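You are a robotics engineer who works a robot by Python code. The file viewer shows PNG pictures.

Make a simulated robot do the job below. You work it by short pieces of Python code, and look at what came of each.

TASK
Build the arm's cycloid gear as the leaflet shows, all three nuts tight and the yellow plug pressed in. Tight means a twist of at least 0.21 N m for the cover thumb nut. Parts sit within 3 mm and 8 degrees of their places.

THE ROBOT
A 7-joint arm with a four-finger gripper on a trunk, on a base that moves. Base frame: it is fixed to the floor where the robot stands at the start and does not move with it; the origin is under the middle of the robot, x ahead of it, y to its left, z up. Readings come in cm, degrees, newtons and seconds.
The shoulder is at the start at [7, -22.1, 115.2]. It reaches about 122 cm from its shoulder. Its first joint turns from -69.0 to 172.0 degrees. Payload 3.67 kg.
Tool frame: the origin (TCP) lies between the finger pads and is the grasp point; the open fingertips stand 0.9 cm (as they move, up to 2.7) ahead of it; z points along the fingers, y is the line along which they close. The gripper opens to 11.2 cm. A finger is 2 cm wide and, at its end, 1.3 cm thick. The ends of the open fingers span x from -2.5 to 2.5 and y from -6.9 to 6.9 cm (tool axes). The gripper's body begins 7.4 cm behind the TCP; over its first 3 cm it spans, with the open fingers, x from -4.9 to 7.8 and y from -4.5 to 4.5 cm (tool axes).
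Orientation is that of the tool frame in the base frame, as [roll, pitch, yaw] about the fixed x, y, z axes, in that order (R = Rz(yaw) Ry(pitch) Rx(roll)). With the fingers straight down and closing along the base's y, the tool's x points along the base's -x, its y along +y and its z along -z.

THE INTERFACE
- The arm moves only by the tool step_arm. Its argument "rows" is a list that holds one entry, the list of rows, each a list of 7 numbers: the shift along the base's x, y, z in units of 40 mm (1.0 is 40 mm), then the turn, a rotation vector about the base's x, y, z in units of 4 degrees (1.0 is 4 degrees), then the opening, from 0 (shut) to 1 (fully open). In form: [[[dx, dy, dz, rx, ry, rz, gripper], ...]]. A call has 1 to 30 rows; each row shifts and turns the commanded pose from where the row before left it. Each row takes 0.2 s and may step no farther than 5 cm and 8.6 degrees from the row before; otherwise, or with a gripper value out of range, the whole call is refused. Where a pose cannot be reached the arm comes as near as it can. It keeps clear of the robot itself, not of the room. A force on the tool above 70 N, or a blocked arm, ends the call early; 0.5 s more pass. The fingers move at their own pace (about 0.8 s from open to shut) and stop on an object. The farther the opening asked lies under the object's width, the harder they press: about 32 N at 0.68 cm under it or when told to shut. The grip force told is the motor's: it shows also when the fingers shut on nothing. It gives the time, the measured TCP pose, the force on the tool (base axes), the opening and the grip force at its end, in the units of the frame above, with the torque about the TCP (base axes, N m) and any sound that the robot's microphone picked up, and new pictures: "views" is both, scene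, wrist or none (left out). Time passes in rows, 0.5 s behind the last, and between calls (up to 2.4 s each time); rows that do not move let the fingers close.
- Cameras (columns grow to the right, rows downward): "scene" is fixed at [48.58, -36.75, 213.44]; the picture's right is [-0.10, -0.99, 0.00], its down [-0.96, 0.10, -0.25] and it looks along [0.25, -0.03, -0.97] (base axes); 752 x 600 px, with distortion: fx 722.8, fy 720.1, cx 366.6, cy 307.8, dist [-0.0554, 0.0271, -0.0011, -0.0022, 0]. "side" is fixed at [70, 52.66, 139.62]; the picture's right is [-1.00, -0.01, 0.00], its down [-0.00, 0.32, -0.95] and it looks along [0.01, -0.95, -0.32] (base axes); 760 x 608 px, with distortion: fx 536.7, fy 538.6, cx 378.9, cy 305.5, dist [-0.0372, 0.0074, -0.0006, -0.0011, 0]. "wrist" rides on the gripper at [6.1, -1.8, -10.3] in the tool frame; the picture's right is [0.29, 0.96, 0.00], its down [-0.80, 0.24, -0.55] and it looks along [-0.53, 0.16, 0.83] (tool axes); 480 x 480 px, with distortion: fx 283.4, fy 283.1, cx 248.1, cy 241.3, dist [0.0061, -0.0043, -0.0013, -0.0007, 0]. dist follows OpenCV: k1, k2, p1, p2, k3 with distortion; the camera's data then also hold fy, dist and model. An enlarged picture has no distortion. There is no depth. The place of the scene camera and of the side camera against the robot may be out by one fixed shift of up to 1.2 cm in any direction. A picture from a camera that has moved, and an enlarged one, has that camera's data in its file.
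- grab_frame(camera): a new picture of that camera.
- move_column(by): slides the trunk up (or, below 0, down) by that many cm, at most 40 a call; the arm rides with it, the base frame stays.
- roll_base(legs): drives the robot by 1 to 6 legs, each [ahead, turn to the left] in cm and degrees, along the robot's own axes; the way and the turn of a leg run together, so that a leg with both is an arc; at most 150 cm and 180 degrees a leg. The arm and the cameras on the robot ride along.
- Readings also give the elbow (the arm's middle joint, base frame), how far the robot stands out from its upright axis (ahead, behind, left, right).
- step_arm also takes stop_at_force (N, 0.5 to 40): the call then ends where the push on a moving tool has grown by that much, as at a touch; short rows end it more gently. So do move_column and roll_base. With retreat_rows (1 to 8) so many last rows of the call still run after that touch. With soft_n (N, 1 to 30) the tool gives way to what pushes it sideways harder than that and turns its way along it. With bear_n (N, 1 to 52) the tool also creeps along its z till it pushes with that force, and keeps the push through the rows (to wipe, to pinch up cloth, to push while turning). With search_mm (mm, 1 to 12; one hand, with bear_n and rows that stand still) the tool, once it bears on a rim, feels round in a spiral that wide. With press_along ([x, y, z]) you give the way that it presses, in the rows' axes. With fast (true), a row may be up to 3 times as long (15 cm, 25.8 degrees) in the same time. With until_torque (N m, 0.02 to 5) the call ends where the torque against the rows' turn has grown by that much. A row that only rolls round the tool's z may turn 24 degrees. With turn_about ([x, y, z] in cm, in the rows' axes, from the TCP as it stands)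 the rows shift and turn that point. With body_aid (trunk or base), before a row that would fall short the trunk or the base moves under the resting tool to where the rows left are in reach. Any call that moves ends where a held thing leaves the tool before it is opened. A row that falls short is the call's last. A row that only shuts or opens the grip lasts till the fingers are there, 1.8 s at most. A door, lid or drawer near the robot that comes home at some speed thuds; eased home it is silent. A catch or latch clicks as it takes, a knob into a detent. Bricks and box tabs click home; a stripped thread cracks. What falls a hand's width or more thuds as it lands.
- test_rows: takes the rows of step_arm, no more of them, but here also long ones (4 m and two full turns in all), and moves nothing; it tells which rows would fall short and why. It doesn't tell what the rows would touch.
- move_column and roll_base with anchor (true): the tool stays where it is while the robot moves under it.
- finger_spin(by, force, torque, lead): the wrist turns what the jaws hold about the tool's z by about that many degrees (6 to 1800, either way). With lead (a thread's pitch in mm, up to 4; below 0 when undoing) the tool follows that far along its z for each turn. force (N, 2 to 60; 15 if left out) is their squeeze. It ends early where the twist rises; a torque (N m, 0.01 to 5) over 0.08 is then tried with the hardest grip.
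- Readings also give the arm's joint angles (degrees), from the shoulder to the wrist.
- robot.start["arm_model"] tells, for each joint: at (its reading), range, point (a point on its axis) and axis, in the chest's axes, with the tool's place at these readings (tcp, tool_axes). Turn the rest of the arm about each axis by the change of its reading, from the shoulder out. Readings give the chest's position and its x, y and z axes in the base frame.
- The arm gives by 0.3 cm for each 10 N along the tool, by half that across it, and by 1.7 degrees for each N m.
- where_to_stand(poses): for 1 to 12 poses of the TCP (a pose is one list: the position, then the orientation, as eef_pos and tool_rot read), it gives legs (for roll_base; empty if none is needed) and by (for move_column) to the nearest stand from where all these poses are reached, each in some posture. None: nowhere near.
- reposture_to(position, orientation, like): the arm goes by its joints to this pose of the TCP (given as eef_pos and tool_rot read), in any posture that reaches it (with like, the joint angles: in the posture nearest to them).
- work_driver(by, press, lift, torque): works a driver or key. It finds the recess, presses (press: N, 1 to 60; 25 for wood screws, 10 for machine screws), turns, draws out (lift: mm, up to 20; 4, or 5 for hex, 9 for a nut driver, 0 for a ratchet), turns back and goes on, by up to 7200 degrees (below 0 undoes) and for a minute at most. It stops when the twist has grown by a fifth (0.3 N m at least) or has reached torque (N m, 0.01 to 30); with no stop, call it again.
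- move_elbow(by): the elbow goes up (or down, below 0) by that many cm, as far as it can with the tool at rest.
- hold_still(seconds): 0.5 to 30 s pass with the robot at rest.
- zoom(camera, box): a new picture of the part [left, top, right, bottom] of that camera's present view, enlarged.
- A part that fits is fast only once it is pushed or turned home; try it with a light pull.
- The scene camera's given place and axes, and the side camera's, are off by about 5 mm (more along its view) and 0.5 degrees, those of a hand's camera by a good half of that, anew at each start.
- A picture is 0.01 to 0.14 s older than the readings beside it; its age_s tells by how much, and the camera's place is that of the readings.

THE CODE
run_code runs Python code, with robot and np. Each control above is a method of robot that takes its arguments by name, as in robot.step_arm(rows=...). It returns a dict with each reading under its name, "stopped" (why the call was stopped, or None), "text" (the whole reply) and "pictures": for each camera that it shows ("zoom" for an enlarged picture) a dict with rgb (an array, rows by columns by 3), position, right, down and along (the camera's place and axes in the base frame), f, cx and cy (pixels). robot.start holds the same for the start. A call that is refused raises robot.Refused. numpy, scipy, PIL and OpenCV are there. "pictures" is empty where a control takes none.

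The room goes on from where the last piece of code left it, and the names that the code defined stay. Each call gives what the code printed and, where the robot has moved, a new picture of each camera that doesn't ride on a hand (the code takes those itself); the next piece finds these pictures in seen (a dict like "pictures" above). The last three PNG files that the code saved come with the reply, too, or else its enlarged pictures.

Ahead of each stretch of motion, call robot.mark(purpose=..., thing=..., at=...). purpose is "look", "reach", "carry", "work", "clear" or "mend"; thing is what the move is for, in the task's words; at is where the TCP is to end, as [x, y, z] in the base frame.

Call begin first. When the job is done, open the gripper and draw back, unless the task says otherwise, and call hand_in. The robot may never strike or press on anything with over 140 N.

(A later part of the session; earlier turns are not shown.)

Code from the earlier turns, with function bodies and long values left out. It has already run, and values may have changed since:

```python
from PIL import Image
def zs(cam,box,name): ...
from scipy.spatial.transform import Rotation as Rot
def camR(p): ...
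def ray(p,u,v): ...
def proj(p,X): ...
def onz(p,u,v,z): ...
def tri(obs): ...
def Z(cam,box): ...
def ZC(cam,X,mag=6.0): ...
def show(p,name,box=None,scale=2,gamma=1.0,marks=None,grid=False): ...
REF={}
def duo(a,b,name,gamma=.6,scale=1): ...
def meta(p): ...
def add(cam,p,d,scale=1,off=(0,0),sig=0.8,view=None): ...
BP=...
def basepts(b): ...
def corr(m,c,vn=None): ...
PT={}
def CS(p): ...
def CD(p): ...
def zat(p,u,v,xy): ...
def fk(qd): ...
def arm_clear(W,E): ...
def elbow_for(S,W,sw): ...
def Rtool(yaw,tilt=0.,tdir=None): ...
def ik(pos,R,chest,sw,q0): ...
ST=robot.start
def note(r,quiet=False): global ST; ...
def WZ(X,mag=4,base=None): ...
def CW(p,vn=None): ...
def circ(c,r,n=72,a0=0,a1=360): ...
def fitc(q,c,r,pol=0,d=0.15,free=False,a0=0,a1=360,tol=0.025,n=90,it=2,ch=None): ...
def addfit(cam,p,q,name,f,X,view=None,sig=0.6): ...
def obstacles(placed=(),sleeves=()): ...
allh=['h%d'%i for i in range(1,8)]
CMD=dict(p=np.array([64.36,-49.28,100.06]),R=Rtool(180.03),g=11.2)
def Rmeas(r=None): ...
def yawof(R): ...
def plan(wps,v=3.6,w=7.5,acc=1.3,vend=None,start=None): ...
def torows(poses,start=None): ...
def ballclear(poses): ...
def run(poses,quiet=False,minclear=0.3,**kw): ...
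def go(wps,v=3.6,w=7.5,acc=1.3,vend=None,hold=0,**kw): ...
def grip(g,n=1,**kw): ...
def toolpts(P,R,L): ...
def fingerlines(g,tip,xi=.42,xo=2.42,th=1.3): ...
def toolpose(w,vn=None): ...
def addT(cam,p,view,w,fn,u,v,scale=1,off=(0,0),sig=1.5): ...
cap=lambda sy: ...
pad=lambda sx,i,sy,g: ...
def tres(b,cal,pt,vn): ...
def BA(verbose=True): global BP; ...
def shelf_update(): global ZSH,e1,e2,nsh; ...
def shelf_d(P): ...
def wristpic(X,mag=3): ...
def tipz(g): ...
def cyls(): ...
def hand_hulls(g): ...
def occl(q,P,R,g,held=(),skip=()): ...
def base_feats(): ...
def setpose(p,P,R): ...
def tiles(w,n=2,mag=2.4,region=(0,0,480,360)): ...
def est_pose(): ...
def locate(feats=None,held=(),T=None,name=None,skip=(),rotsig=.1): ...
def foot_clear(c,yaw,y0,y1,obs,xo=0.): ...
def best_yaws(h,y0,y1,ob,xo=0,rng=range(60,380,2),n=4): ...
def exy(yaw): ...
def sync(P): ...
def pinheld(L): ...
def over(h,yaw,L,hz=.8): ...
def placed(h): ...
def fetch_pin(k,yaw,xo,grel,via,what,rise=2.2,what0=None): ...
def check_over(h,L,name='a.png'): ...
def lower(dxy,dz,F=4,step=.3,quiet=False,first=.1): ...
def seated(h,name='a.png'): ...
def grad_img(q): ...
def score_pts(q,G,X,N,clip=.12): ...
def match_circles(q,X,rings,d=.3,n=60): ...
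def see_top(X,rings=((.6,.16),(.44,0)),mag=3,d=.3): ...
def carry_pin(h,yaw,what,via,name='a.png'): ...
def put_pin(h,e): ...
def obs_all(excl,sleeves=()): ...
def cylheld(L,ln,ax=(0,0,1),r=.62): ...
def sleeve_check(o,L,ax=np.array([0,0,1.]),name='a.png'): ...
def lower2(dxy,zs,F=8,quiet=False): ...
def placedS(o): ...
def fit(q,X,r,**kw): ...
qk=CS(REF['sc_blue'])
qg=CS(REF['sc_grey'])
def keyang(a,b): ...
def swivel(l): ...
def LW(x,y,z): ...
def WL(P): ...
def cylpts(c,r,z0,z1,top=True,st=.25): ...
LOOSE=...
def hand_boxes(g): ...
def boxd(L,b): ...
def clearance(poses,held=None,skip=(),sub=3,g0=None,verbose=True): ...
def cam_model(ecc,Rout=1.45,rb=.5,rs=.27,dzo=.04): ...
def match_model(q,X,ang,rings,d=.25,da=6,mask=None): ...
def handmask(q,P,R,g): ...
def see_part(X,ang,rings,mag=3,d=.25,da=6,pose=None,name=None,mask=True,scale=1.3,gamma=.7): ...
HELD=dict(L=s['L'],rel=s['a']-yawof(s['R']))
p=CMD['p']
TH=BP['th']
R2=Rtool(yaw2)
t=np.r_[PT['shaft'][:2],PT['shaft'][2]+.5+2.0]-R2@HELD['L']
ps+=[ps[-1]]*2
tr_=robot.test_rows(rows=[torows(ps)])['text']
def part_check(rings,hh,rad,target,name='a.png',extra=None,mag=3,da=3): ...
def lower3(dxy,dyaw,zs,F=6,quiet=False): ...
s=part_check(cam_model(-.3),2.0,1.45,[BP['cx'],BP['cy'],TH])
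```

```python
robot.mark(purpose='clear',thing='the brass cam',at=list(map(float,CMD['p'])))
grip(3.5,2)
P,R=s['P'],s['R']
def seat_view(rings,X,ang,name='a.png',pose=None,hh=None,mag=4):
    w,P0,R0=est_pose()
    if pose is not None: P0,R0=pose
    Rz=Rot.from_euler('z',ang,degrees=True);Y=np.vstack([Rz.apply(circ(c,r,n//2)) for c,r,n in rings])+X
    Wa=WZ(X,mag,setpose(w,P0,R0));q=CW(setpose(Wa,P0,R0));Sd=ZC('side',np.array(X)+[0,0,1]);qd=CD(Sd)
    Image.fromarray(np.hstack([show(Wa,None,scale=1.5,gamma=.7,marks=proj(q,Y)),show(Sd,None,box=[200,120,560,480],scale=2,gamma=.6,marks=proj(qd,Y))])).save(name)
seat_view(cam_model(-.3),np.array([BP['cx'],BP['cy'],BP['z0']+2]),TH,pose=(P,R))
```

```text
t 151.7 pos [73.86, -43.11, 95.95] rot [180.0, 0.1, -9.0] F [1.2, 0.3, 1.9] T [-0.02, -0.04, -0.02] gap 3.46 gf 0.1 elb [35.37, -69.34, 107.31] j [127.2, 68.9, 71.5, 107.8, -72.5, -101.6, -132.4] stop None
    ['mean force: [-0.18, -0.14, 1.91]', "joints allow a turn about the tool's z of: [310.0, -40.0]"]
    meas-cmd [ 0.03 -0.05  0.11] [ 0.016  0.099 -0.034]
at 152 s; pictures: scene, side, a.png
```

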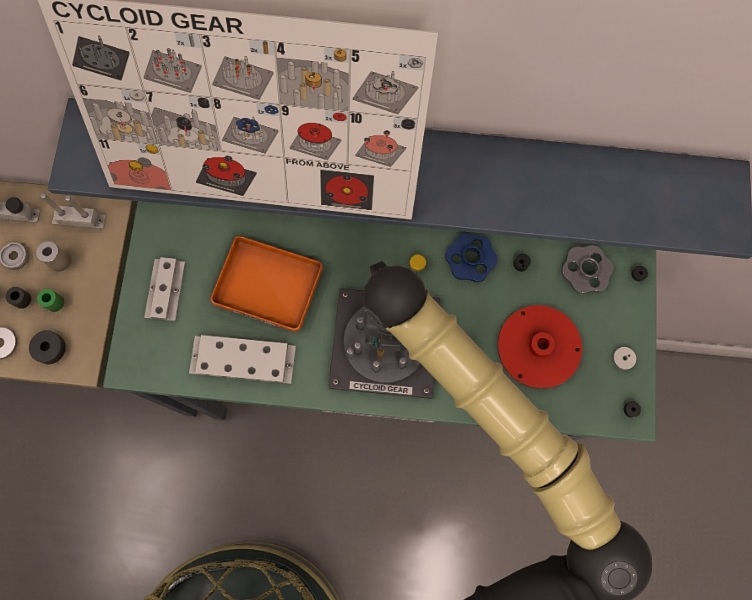

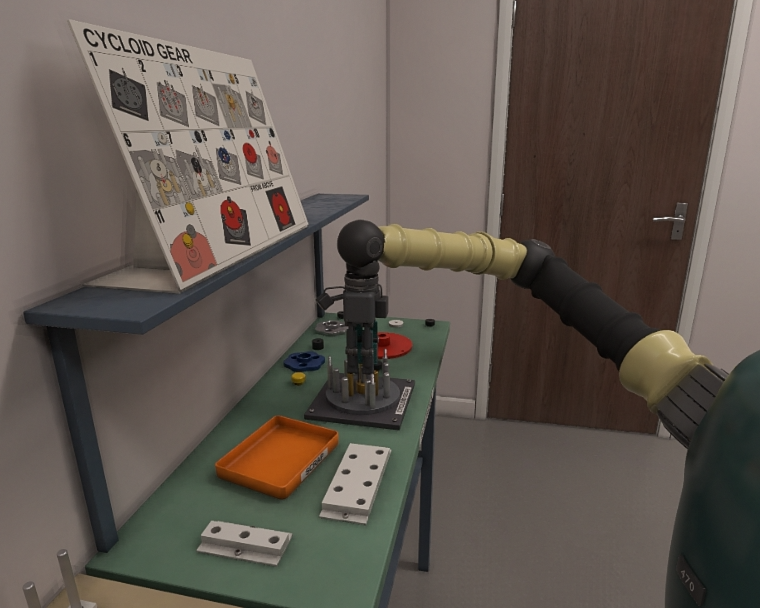

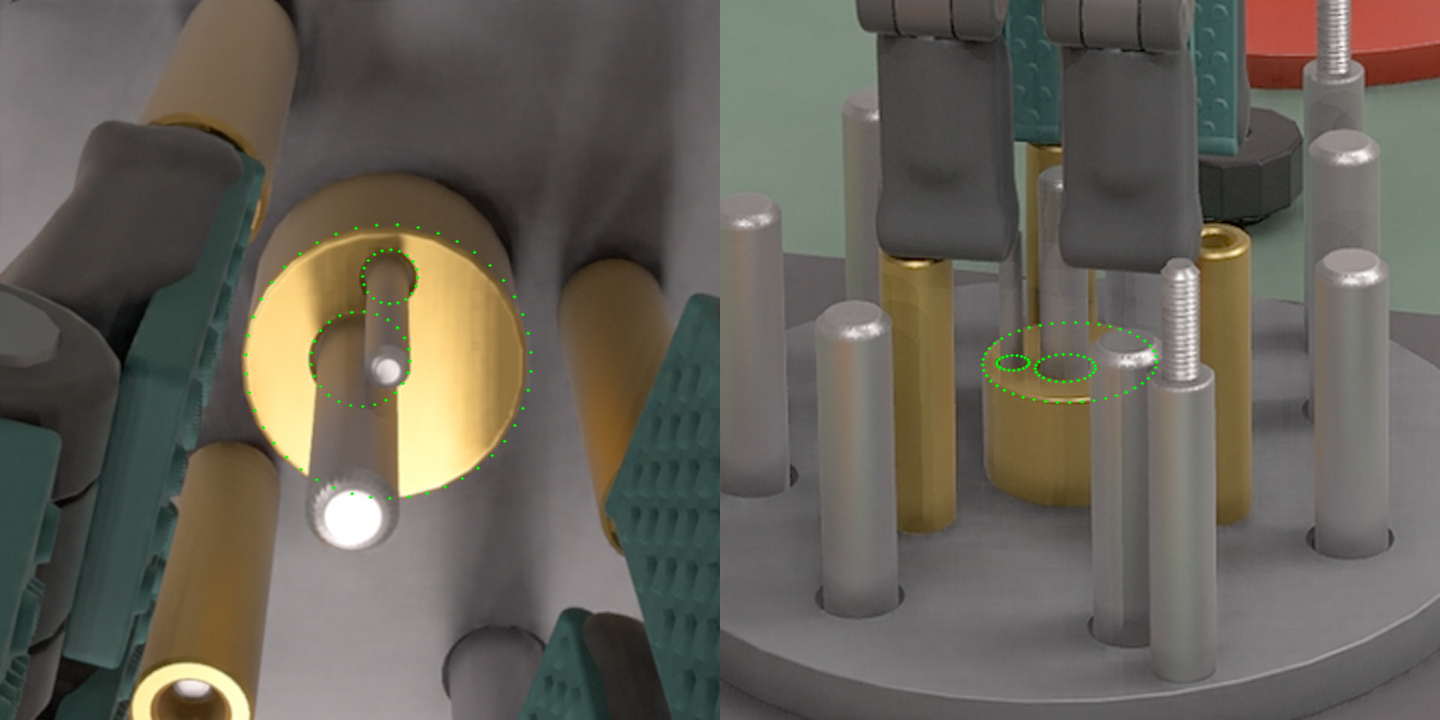

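```python
sync(P+[0,0,-.04])
def cyc(cl,phase,n=180):
    t=np.linspace(0,2*np.pi,n,endpoint=False);z=5.2*np.exp(1j*t)-.3*np.exp(7j*t);dz=5.2j*np.exp(1j*t)-2.1j*np.exp(7j*t);N=-1j*dz/abs(dz)
    z=(z-(.6+cl)*N)*np.exp(1j*np.radians(phase));N=N*np.exp(1j*np.radians(phase))   # a valley at angle phase
    return np.c_[z.real,z.imag,0*t],np.c_[N.real,N.imag,0*t]
def rings_pts(rings):
    Y=[];N=[]
    for r in rings:
        if len(r)==2: Y.append(r[0]);N.append(r[1])
        else: Y.append(circ(*r));N.append(circ([0,0,0],1,r[2]))
    return np.vstack(Y),np.vstack(N)
def match_model(q,X,ang,rings,d=.25,da=6,mask=None):
    G=grad_img(q);Y0,N0=rings_pts(rings)
    def place(x):
        Rz=Rot.from_euler('z',ang+x[2],degrees=True).as_matrix();return Y0@Rz.T+np.array(X)+[x[0],x[1],0],N0@Rz.T
    uv=proj(q,place([0,0,0])[0]);keep=(uv>8).all(1)&(uv<np.array(q['rgb'].shape[1::-1])-8).all(1)
    if mask is not None: keep[keep]=mask[uv[keep,1].astype(int),uv[keep,0].astype(int)]==0
    x=np.zeros(3)
    for dd,st,aa,sa in ((d,.035,da,max(da/4,.01)),(.04,.01,da/4,max(da/12,.01)),(.012,.004,da/10,max(da/30,.01))):
        gx=np.arange(-dd,dd+1e-6,st);best=(-9,None);O=np.array([[i,j,0] for i in gx for j in gx])
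        for a in np.arange(-aa,aa+1e-6,sa):
            Y,N=place([x[0],x[1],x[2]+a]);Y=Y[keep];N=N[keep]
            s=score_pts(q,G,(Y[None]+O[:,None]).reshape(-1,3),np.tile(N,(len(O),1)),clip=.25).reshape(len(O),-1).mean(1)
            if s.max()>best[0]: best=(s.max(),np.array([x[0]+O[s.argmax(),0],x[1]+O[s.argmax(),1],x[2]+a]))
        x=best[1]
    return np.array(X)+[x[0],x[1],0],ang+x[2],best[0],place(x)[0][keep]
def disc_model(ph,cl=.06):
    """origin: hub top centre; x toward one of the three holes"""
    Y,N=cyc(cl,ph);return [((0,0,-.03),1.79,60),((0,0,0),1.54,60)]+[(tuple(2.8*exy(a)-[0,0,1.0]),.97,40) for a in (0,120,240)]+[(Y-[0,0,1.03],N)]
for nm,qq,a0 in (('grey',qg,74.9),('blue',qk,90.1)):
    for ph in (-15,15):
        c,a,sc,Y=match_model(qq,PT[nm],a0,disc_model(ph),d=.1,da=2);print(nm,ph,c-PT[nm],round(a,2),round(sc,3))
c,a,sc,Y=match_model(qg,PT['grey'],74.9,disc_model(-15),d=.1,da=2);GA=a
show(REF['sc_grey'],'b.png',box=[90,120,450,450],scale=2,gamma=.6,marks=proj(qg,Y))
p=CMD['p'];g=WL(PT['grey']);R1=Rtool(230)
ps=plan([(p+[0,-.3,2.6],None,3.5),(LW(1.5,-8,99),Rtool(335),4.8),(LW(3.2,-26,96),Rtool(275)),(LW(5.5,-34.5,92.6),Rtool(240)),(LW(10,-36,91.25),R1),(LW(g[0],g[1],91.2),)],v=3.4,w=8.4,vend=.8)
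clearance(ps);print(robot.test_rows(rows=[torows(ps)])['text'][:100])
```

```text
grey -15 [ 0.005 -0.046  0.   ] 74.73 0.23
grey 15 [-0.026 -0.016  0.   ] 74.4 0.146
blue -15 [-0.01   0.009  0.   ] 90.37 0.139
blue 15 [ 0.011 -0.005  0.   ] 90.27 0.205
n 21 ball 0.91 hand [(0, 0.67, 'post20'), (17, 0.68, 'grey'), (18, 0.66, 'grey'), (19, 0.66, 'grey'), (20, 0.68, 'grey')] held []
every row is in reach
at 152 s; pictures: scene, side, b.png
```

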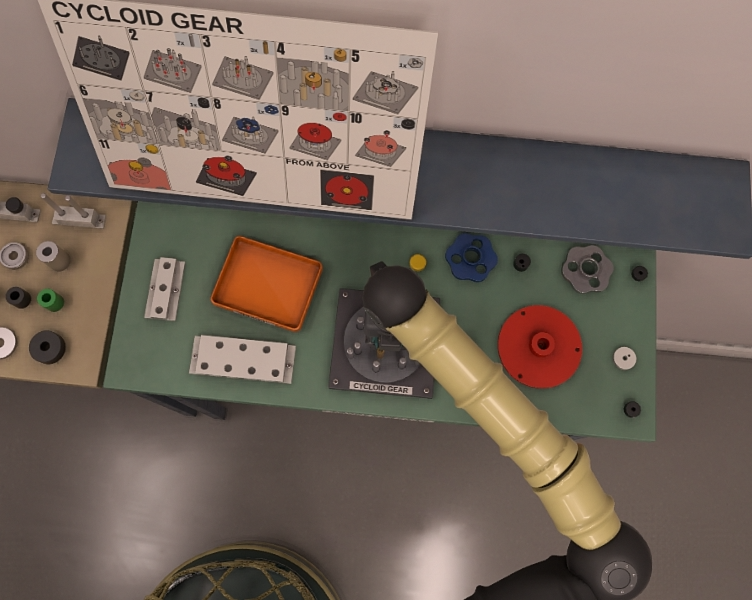

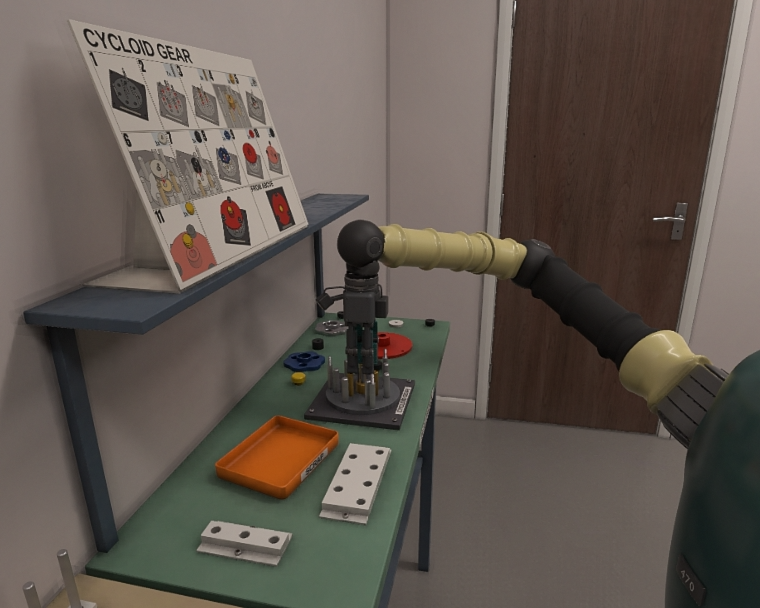

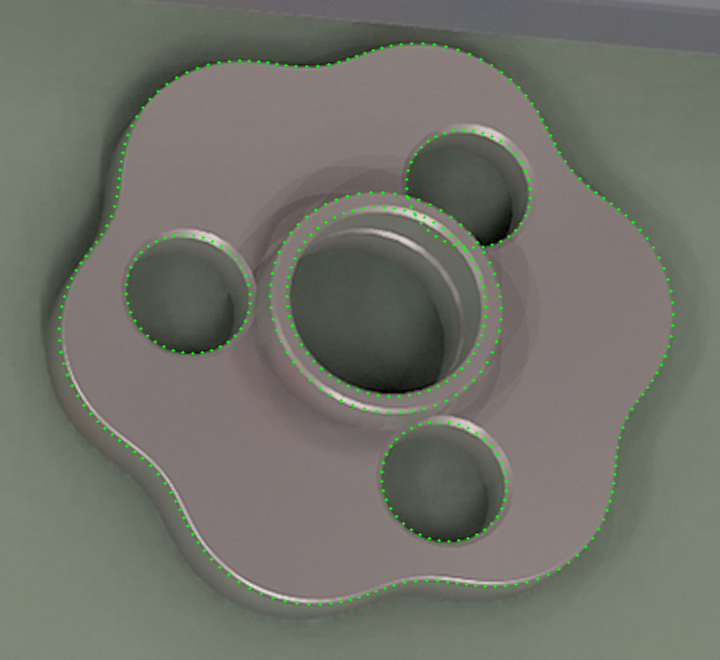

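```python
def disc_model(ph,cl=.07):
    Y,N=cyc(cl,ph);return [((0,0,-.04),1.8,60),((0,0,0),1.57,60),((0,0,-.08),1.49,40)]+[(tuple(2.8*exy(a)-[0,0,1.0+dz]),r,40) for a in (0,120,240) for r,dz in ((1.02,0),(.94,.08))]+[(Y-[0,0,1.03],N)]
robot.mark(purpose='reach',thing='the grey cycloid disc',at=list(map(float,PT['grey']+[0,0,1.95])))
run(ps)
print('forearm',arm_clear(CMD['p']+[0,0,22.15],np.array(ST['elbow'])))
s=see_part(PT['grey'],GA,disc_model(-15),mag=1.9,name='a.png',scale=2,da=2)
```

```text
t 157.0 pos [83.73, -81.78, 90.89] rot [179.9, 0.0, -130.4] F [0.0, 0.4, 0.8] T [-0.01, -0.02, 0.0] gap 4.78 gf 0.1 elb [37.74, -68.56, 106.08] j [121.7, 66.7, 63.2, 58.6, -81.6, -98.5, -60.1] stop None
    ["joints allow a turn about the tool's z of: [230.0, -110.0]"]
    meas-cmd [ 0.141 -0.162 -0.31 ] [ 0.065  0.076 -0.4  ]
forearm 0.9600200218951382
seen [ 0.075 -0.04   0.   ] ang 75.00 (0.27) score 0.204 in tool [-0.068  0.128  3.078] rel yaw -154.60
at 157 s; pictures: scene, side, a.png
```

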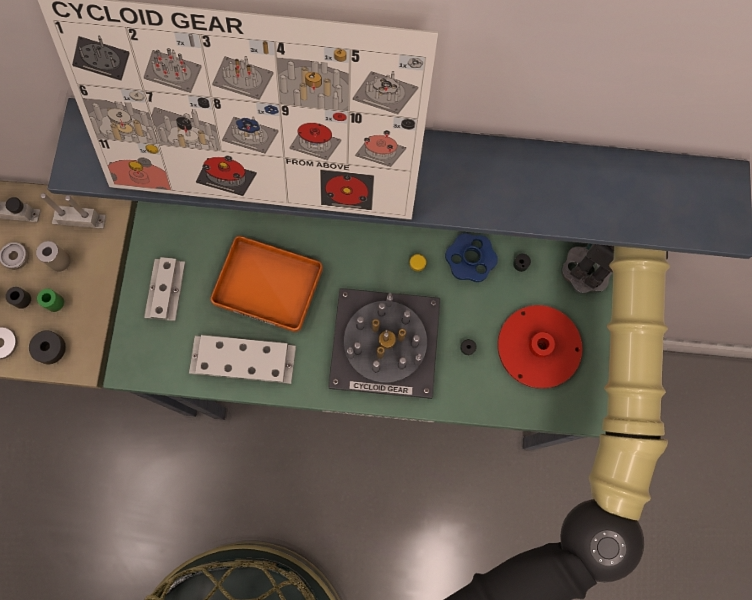

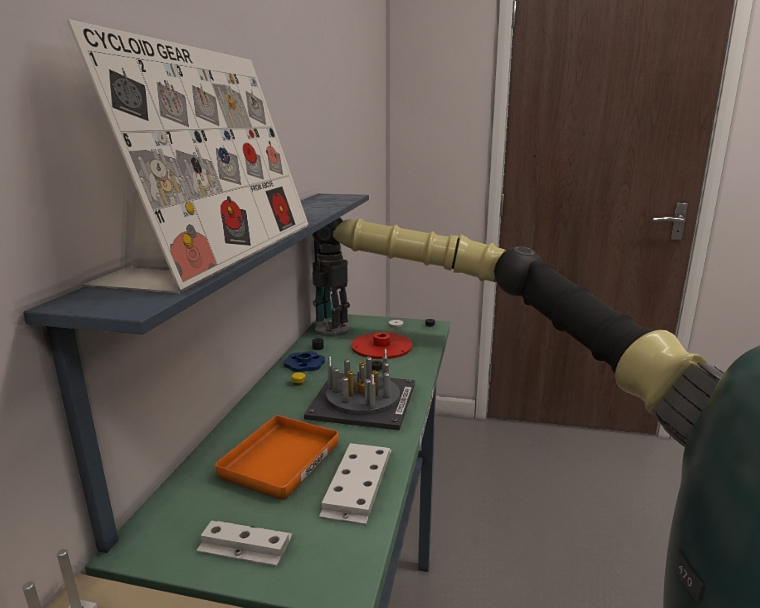

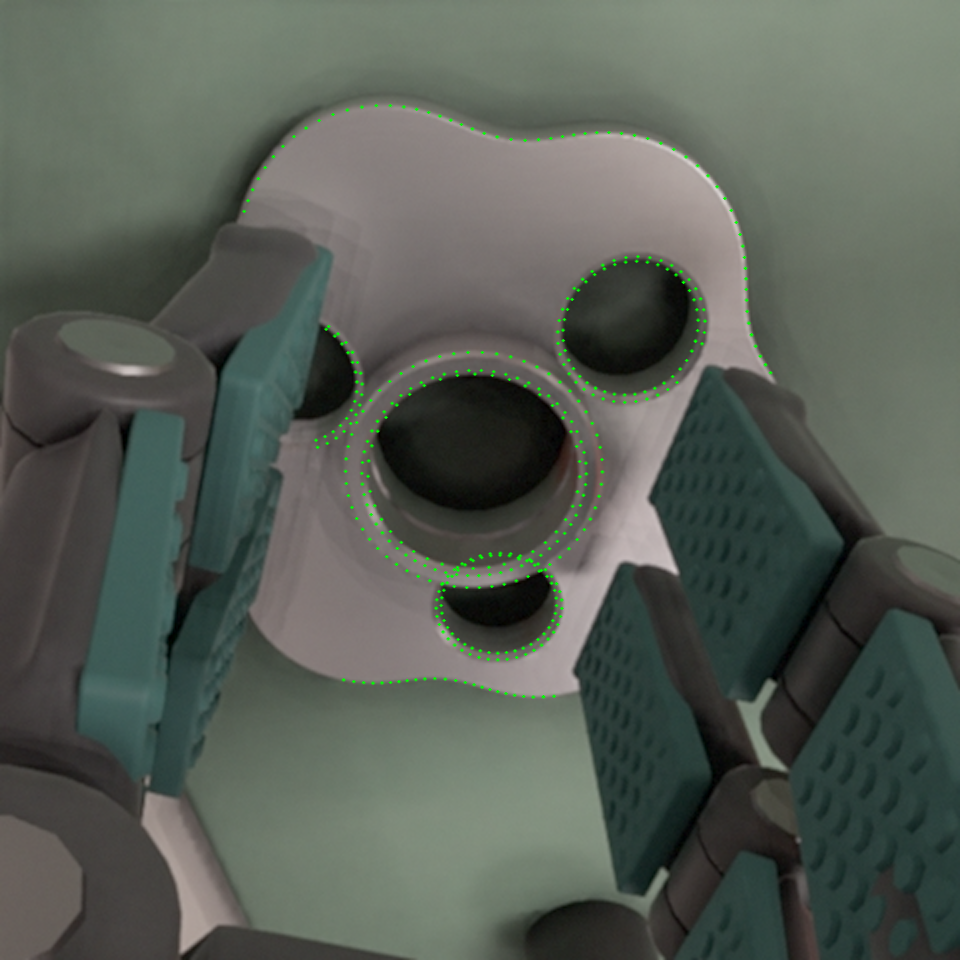

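```python
def refine3d(s,rings,mask=True):
    """refine the part's place in all three axes plus turn, in the picture of s"""
    from scipy.optimize import minimize
    q=s['q'];G=grad_img(q);Y0,N0=rings_pts(rings);m=handmask(q,s['P'],s['R'],ST['finger_gap'])
    ray_=(s['c']-q['position']);ray_/=-ray_[2]
    def place(x):
        Rz=Rot.from_euler('z',s['a']+x[3]*10,degrees=True).as_matrix();return Y0@Rz.T+s['c']+[x[0],x[1],0]+ray_*x[2]*3,N0@Rz.T
    uv=proj(q,place(np.zeros(4))[0]);keep=(uv>8).all(1)&(uv<472).all(1);keep[keep]=m[uv[keep,1].astype(int),uv[keep,0].astype(int)]==0
    f=lambda x:-score_pts(q,G,place(x)[0][keep],place(x)[1][keep],clip=.25).mean()
    r=minimize(f,np.zeros(4),method='Nelder-Mead',options=dict(initial_simplex=np.vstack([np.zeros(4),np.eye(4)*.02]),xatol=1e-3,fatol=1e-5));x=r.x
    c=s['c']+[x[0],x[1],0]+ray_*x[2]*3;L=s['R'].T@(c-s['P']);print('refined L',L,'ang %.2f'%(s['a']+x[3]*10),'score %.3f'%-r.fun);return c,s['a']+x[3]*10,L
c,a,L=refine3d(s,disc_model(-15))
Lz=(L[2]+s['L'][2])/2;Lm=(L+s['L'])/2
d=s['R']@(Lm-[0,0,1.98])
r=go([(CMD['p']+d,None,4.3)],v=.6,acc=.5,stop_at_force=5)
grip(2.95,2)
s=see_part(s['c'],s['a'],disc_model(-15),mag=1.9,name='a.png',scale=1.5,da=2,d=.2)
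c,a,L=refine3d(s,disc_model(-15))
```

```text
refined L [-0.076  0.13   3.096] ang 74.99 score 0.204
t 158.8 pos [83.69, -81.32, 89.98] rot [179.9, 0.0, -130.4] F [0.3, 0.3, -0.3] T [-0.04, -0.03, 0.0] gap 4.23 gf 0.1 elb [37.36, -68.95, 105.99] j [121.7, 67.2, 62.8, 60.1, -81.5, -97.9, -59.1] stop None
    ["joints allow a turn about the tool's z of: [230.0, -110.0]"]
    meas-cmd [ 0.154  0.158 -0.114] [ 0.065  0.076 -0.4  ]
t 159.6 pos [83.72, -81.34, 89.99] rot [179.9, 0.1, -130.4] F [0.4, 0.7, 0.1] T [0.02, 0.04, 0.01] gap 3.47 gf 21.8 elb [37.51, -68.68, 106.02] j [121.7, 67.1, 62.7, 60.0, -81.4, -97.9, -59.1] stop None
    ['mean force: [0.26, 0.29, 0.04]', "joints allow a turn about the tool's z of: [230.0, -110.0]"]
    meas-cmd [ 0.184  0.138 -0.104] [ 0.141  0.012 -0.4  ]
seen [-0.025  0.051  0.   ] ang 74.73 (-0.27) score 0.208 in tool [ 0.257 -0.024  2.12 ] rel yaw -154.95
refined L [ 0.255 -0.023  2.131] ang 74.64 score 0.209
at 160 s; pictures: scene, side, a.png
```

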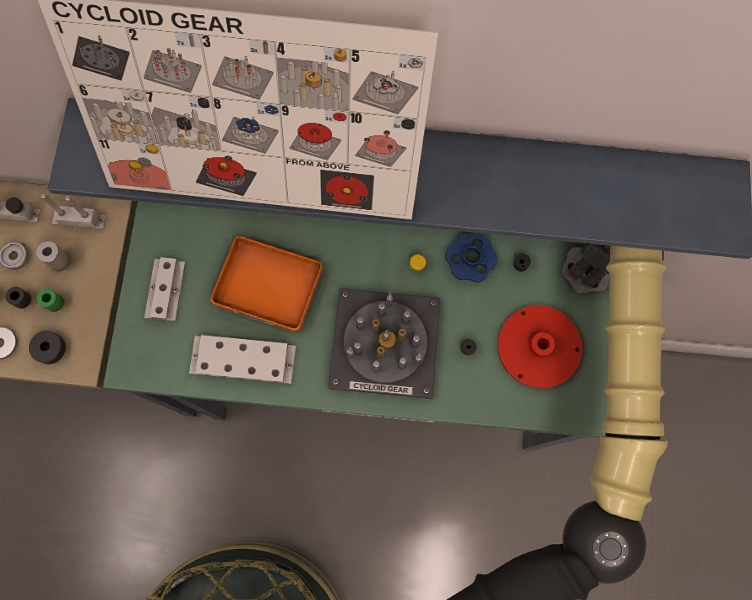

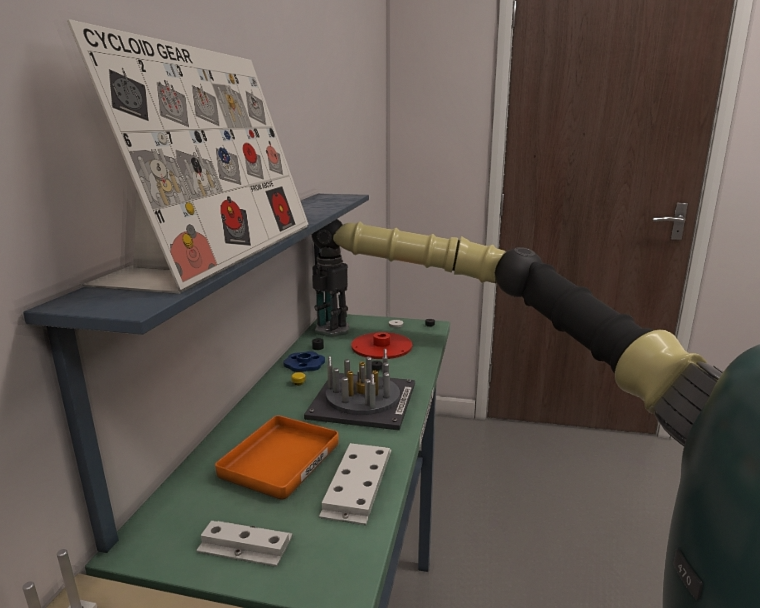

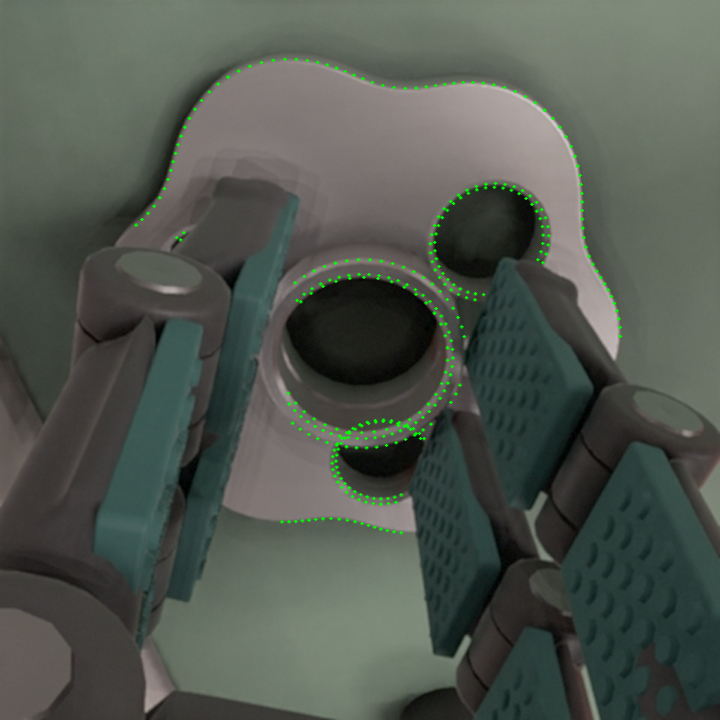

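```python
HELD=dict(L=L.copy(),rel=a-yawof(s['R']))
def local_target(ecc,ang,ztop):
    yaw2=(ang-HELD['rel'])%360;R2=Rtool(yaw2);return LW(0,ecc,ztop)-R2@HELD['L'],R2,yaw2
AH=TH+45.05
t,R2,yaw2=local_target(-.3,AH,95.75);print(t,yaw2)
sync(s['P']);p=CMD['p'];CMD['g']=2.5
ps=plan([(p+[0,0,.9],),(LW(14.5,-36,91.2),),(LW(8.5,-35.5,91.7),),(LW(4.6,-32,95.2),Rtool(220)),(LW(2,-16,100),Rtool(200)),(t+[.2,-2.5,2.6],R2),(t+[0,0,1.0],),(t,)],v=3,acc=.8,vend=.5);ps+=[ps[-1]]*2
print(clearance(ps,held=(HELD['L']+[0,0,1],4.85,1.0),skip=('grey',),g0=3.5))
robot.mark(purpose='carry',thing='the grey cycloid disc',at=list(map(float,t-[0,0,1.7])))
run(ps);LOOSE.pop('grey')
def disc_check(ph,ecc,name='a.png'):
    P,R=locate(held=[np.vstack([circ(HELD['L']+[0,0,1],4.95,24),circ(HELD['L']+[0,0,2],4.95,24)])],rotsig=.04)
    s=see_part(P+R@HELD['L'],yawof(R)+HELD['rel'],disc_model(ph),pose=(P,R),d=.12,da=1.5,mag=1.7)
    c,a,L=refine3d(s,disc_model(ph));e=c-LW(0,ecc,0);ea=(a-AH+60)%120-60
    print('part - target',e,'ang err %.2f'%ea)
    Sd=ZC('side',c-[0,0,2]);qd=CD(Sd);Yo=Rot.from_euler('z',a,degrees=True).apply(cyc(.07,ph,90)[0])+c
    pins=np.vstack([circ(PT[h]+[0,0,5],.44,16) for h in allh])
    Image.fromarray(np.hstack([show(s['W'],None,scale=1.5,gamma=.7,marks=proj(s['q'],np.vstack([s['Y'][::2],pins]))),show(Sd,None,box=[140,120,620,480],scale=2,gamma=.6,marks=proj(qd,np.vstack([Yo-[0,0,1.03],Yo-[0,0,1.95]])))])).save(name)
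    return e,ea,P,R
e,ea,P,R=disc_check(-15,-.3)
```

```text
[ 74.06  -43.043  97.881] 188.23078366890155
n 23 ball 0.70 hand [] held [(3, 0.62, 'cover'), (4, 0.76, 'cover'), (5, 0.64, 'cover'), (19, 0.61, 'post9'), (20, 0.07, 'post9'), (21, 0.07, 'post9'), (22, 0.07, 'post9')]
(0.82, 0.07)
t 164.7 pos [73.89, -43.07, 97.97] rot [179.7, 0.1, -172.1] F [-0.1, -0.4, -4.3] T [-0.02, -0.01, 0.03] gap 3.47 gf 31.5 elb [34.62, -69.07, 109.04] j [131.6, 67.7, 68.0, 106.6, -70.5, -101.8, 30.0] stop None
    ['mean force: [-0.1, 0.2, -4.22]', "joints allow a turn about the tool's z of: [140.0, -200.0]"]
    meas-cmd [-0.17  -0.027  0.089] [ 0.311 -0.057 -0.331]
locate: P [ 73.845 -43.129  97.856] P-cmd [-0.215 -0.085 -0.025] x [-0.04   0.014 -0.14   0.02   0.01  -0.039] inl [93  0 20  0 20] out 0 rms 0.008
seen [ 0.001 -0.009  0.   ] ang 33.30 (0.45) score 0.185 in tool [ 0.255 -0.032  2.131] rel yaw -154.60
refined L [ 0.257 -0.032  2.126] ang 33.31 score 0.185
part - target [-0.214 -0.086 95.73 ] ang err 0.12
at 165 s; pictures: scene, side, a.png
```

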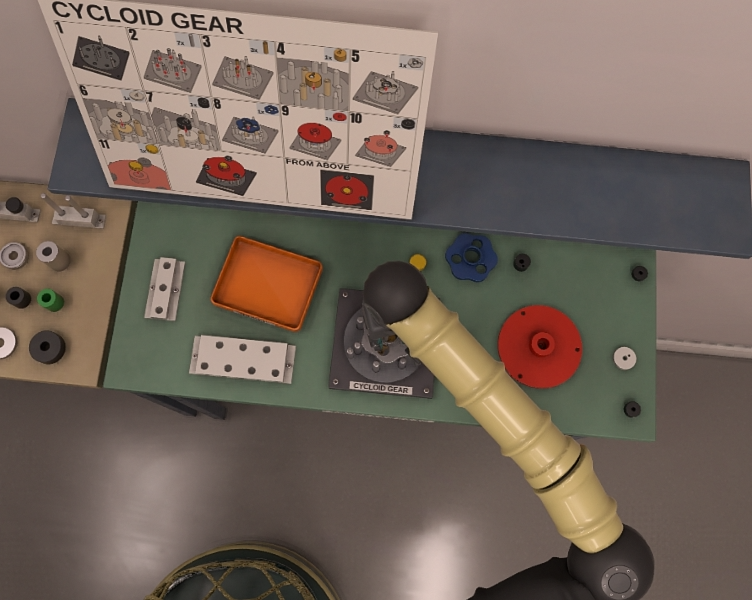

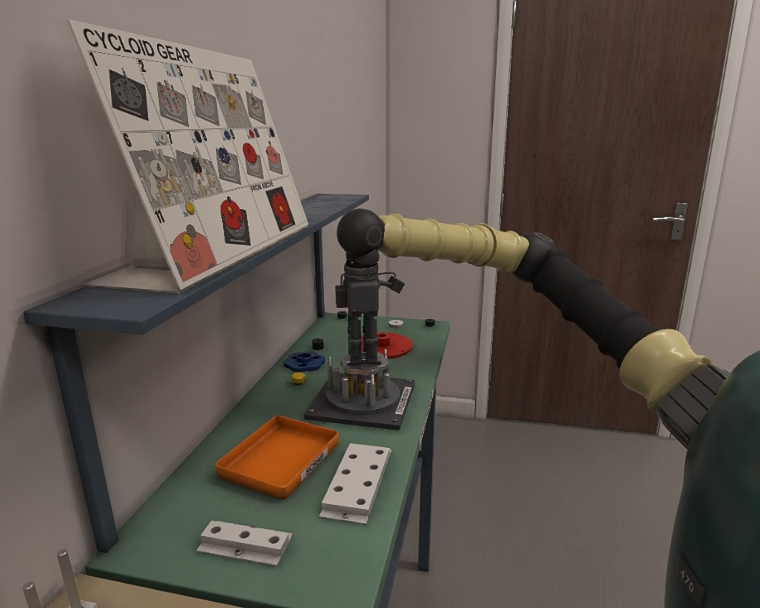

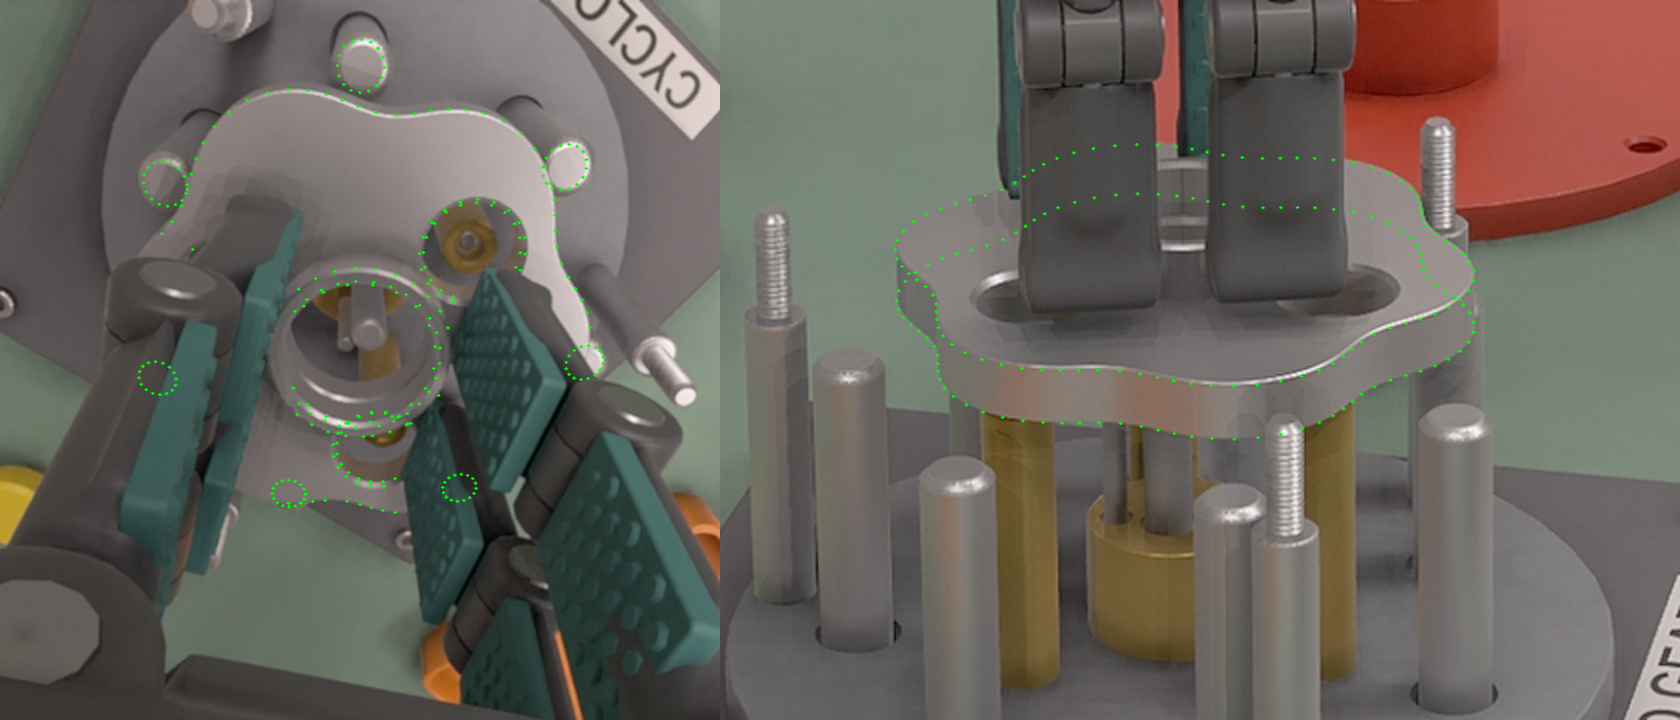

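```python
r=lower3(-.8*e[:2],-ea,[.2,.38],quiet=True)
e,ea,P,R=disc_check(-15,-.3,'b.png')
if np.linalg.norm(e[:2])<.13:
    dz=e[2]-2.0-92.25
    r=lower3(-.6*e[:2],0,[.1,.25,.4,.55,.75,.95,dz-.12,dz],F=9)
    e,ea,P,R=disc_check(-15,-.3,'b.png')
```

```text
locate: P [ 74.108 -43.007  97.512] P-cmd [-0.124 -0.032  0.01 ] x [-0.032 -0.023 -0.046 -0.009 -0.009 -0.021] inl [94  0 20  0 20] out 0 rms 0.008
seen [-0.001 -0.009  0.   ] ang 33.32 (0.48) score 0.189 in tool [ 0.257 -0.031  2.131] rel yaw -154.57
refined L [ 0.259 -0.031  2.13 ] ang 33.32 score 0.189
part - target [ 0.04   0.035 95.382] ang err 0.14
t 167.6 pos [73.94, -42.91, 96.36] rot [179.8, 0.1, -172.1] F [0.6, 1.8, -4.8] T [0.01, -0.02, 0.0] gap 3.47 gf 31.5 elb [34.94, -69.02, 108.73] j [131.0, 67.9, 67.2, 107.4, -71.2, -100.5, 30.2] stop None
    ["joints allow a turn about the tool's z of: [140.0, -200.0]"]
    meas-cmd [-0.268  0.086 -0.009] [ 0.212 -0.071 -0.206]
locate: P [ 73.996 -42.936  96.362] P-cmd [-0.212  0.06  -0.007] x [ 0.016 -0.033 -0.055  0.016  0.011  0.003] inl [93  0 20  0 20] out 0 rms 0.008
seen [ 0.009 -0.001  0.   ] ang 33.41 (0.58) score 0.198 in tool [ 0.246 -0.025  2.131] rel yaw -154.47
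refined L [ 0.243 -0.023  2.134] ang 33.42 score 0.198
part - target [-0.051  0.117 94.228] ang err 0.24
at 168 s; pictures: scene, side, b.png
```

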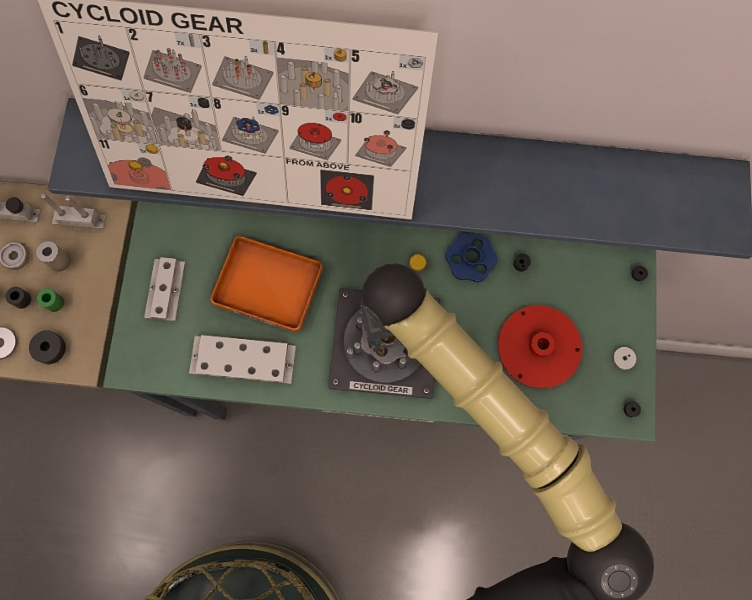

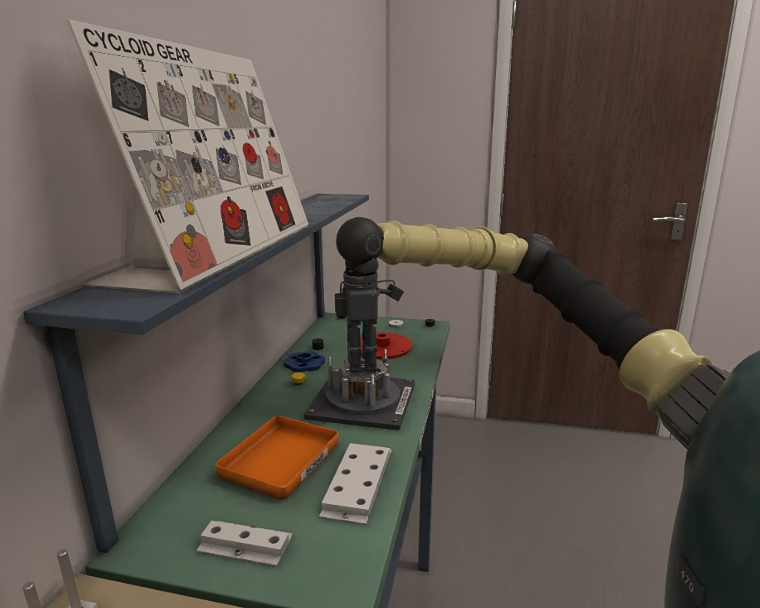

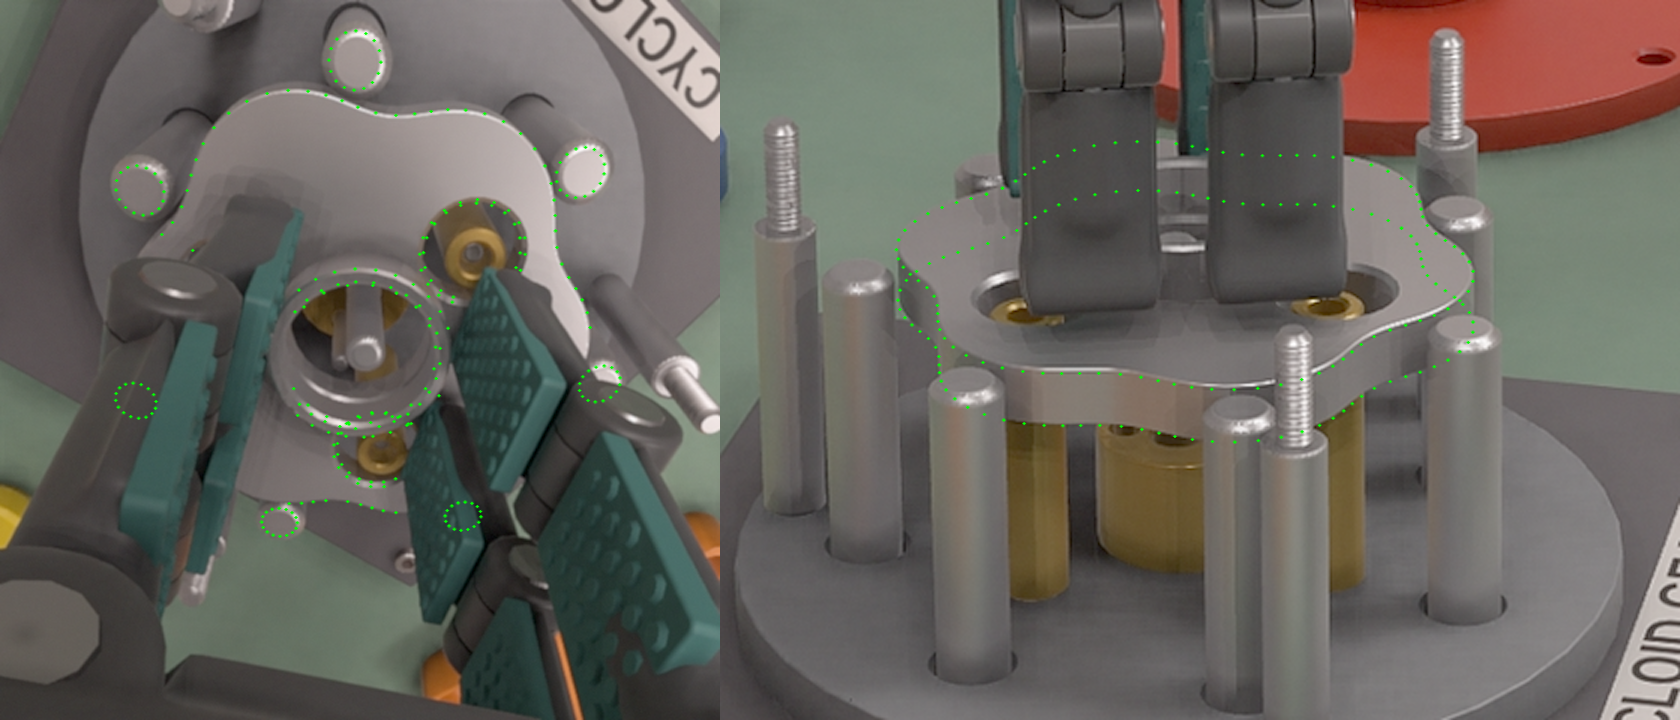

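```python
r=lower3([.03,-.08],-.2,[.15,.3,.38],F=6)
P,R=locate(held=[np.vstack([circ(HELD['L']+[0,0,1],4.95,24),circ(HELD['L']+[0,0,2],4.95,24)])],rotsig=.04);e=P+R@HELD['L']-LW(0,-.3,0);print(e)
if np.linalg.norm(e[:2])<.12:
    robot.mark(purpose='clear',thing='the grey cycloid disc',at=list(map(float,CMD['p'])))
    grip(4.4,2)
def seat_view(rings,X,ang,name='a.png',pose=None,mag=4,box=[200,120,560,480]):
    w,P0,R0=est_pose()
    if pose is not None: P0,R0=pose
    Y=Rot.from_euler('z',ang,degrees=True).apply(rings_pts(rings)[0][::3])+X
    Wa=WZ(X,mag,setpose(w,P0,R0));q=CW(setpose(Wa,P0,R0));Sd=ZC('side',np.array(X)+[0,0,1]);qd=CD(Sd)
    Image.fromarray(np.hstack([show(Wa,None,scale=1.5,gamma=.7,marks=proj(q,Y)),show(Sd,None,box=box,scale=2,gamma=.6,marks=proj(qd,Y))])).save(name)
seat_view(disc_model(-15),LW(0,-.3,BP['z0']+2),AH,pose=(P,R),mag=2.2,box=[140,140,620,500])
```

```text
t 168.5 pos [73.97, -43.12, 96.06] rot [179.7, 0.1, -172.1] F [-0.5, 1.4, -4.8] T [0.03, -0.04, 0.06] gap 3.47 gf 31.8 elb [34.91, -69.11, 108.28] j [130.9, 68.1, 67.0, 107.4, -71.4, -100.3, 30.0] stop None
    ["joints allow a turn about the tool's z of: [140.0, -200.0]"]
    meas-cmd [-0.268 -0.044  0.071] [ 0.311 -0.058 -0.006]
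locate: P [ 74.036 -43.135  96.053] P-cmd [-0.201 -0.06   0.064] x [ 0.101  0.032 -0.059 -0.01  -0.009  0.067] inl [92  0 20  0 20] out 0 rms 0.008
[-0.026 -0.083 93.922]
t 169.3 pos [73.99, -43.15, 96.2] rot [179.7, 0.1, -172.1] F [-0.1, -0.1, 0.0] T [-0.04, 0.0, -0.02] gap 4.34 gf 0.1 elb [34.88, -69.04, 108.76] j [131.0, 68.1, 67.0, 107.4, -71.3, -100.2, 30.1] stop None
    ['mean force: [0.16, 0.09, -1.02]', "joints allow a turn about the tool's z of: [140.0, -200.0]"]
    meas-cmd [-0.248 -0.074  0.211] [ 0.311 -0.058 -0.006]
at 169 s; pictures: scene, side, a.png
```

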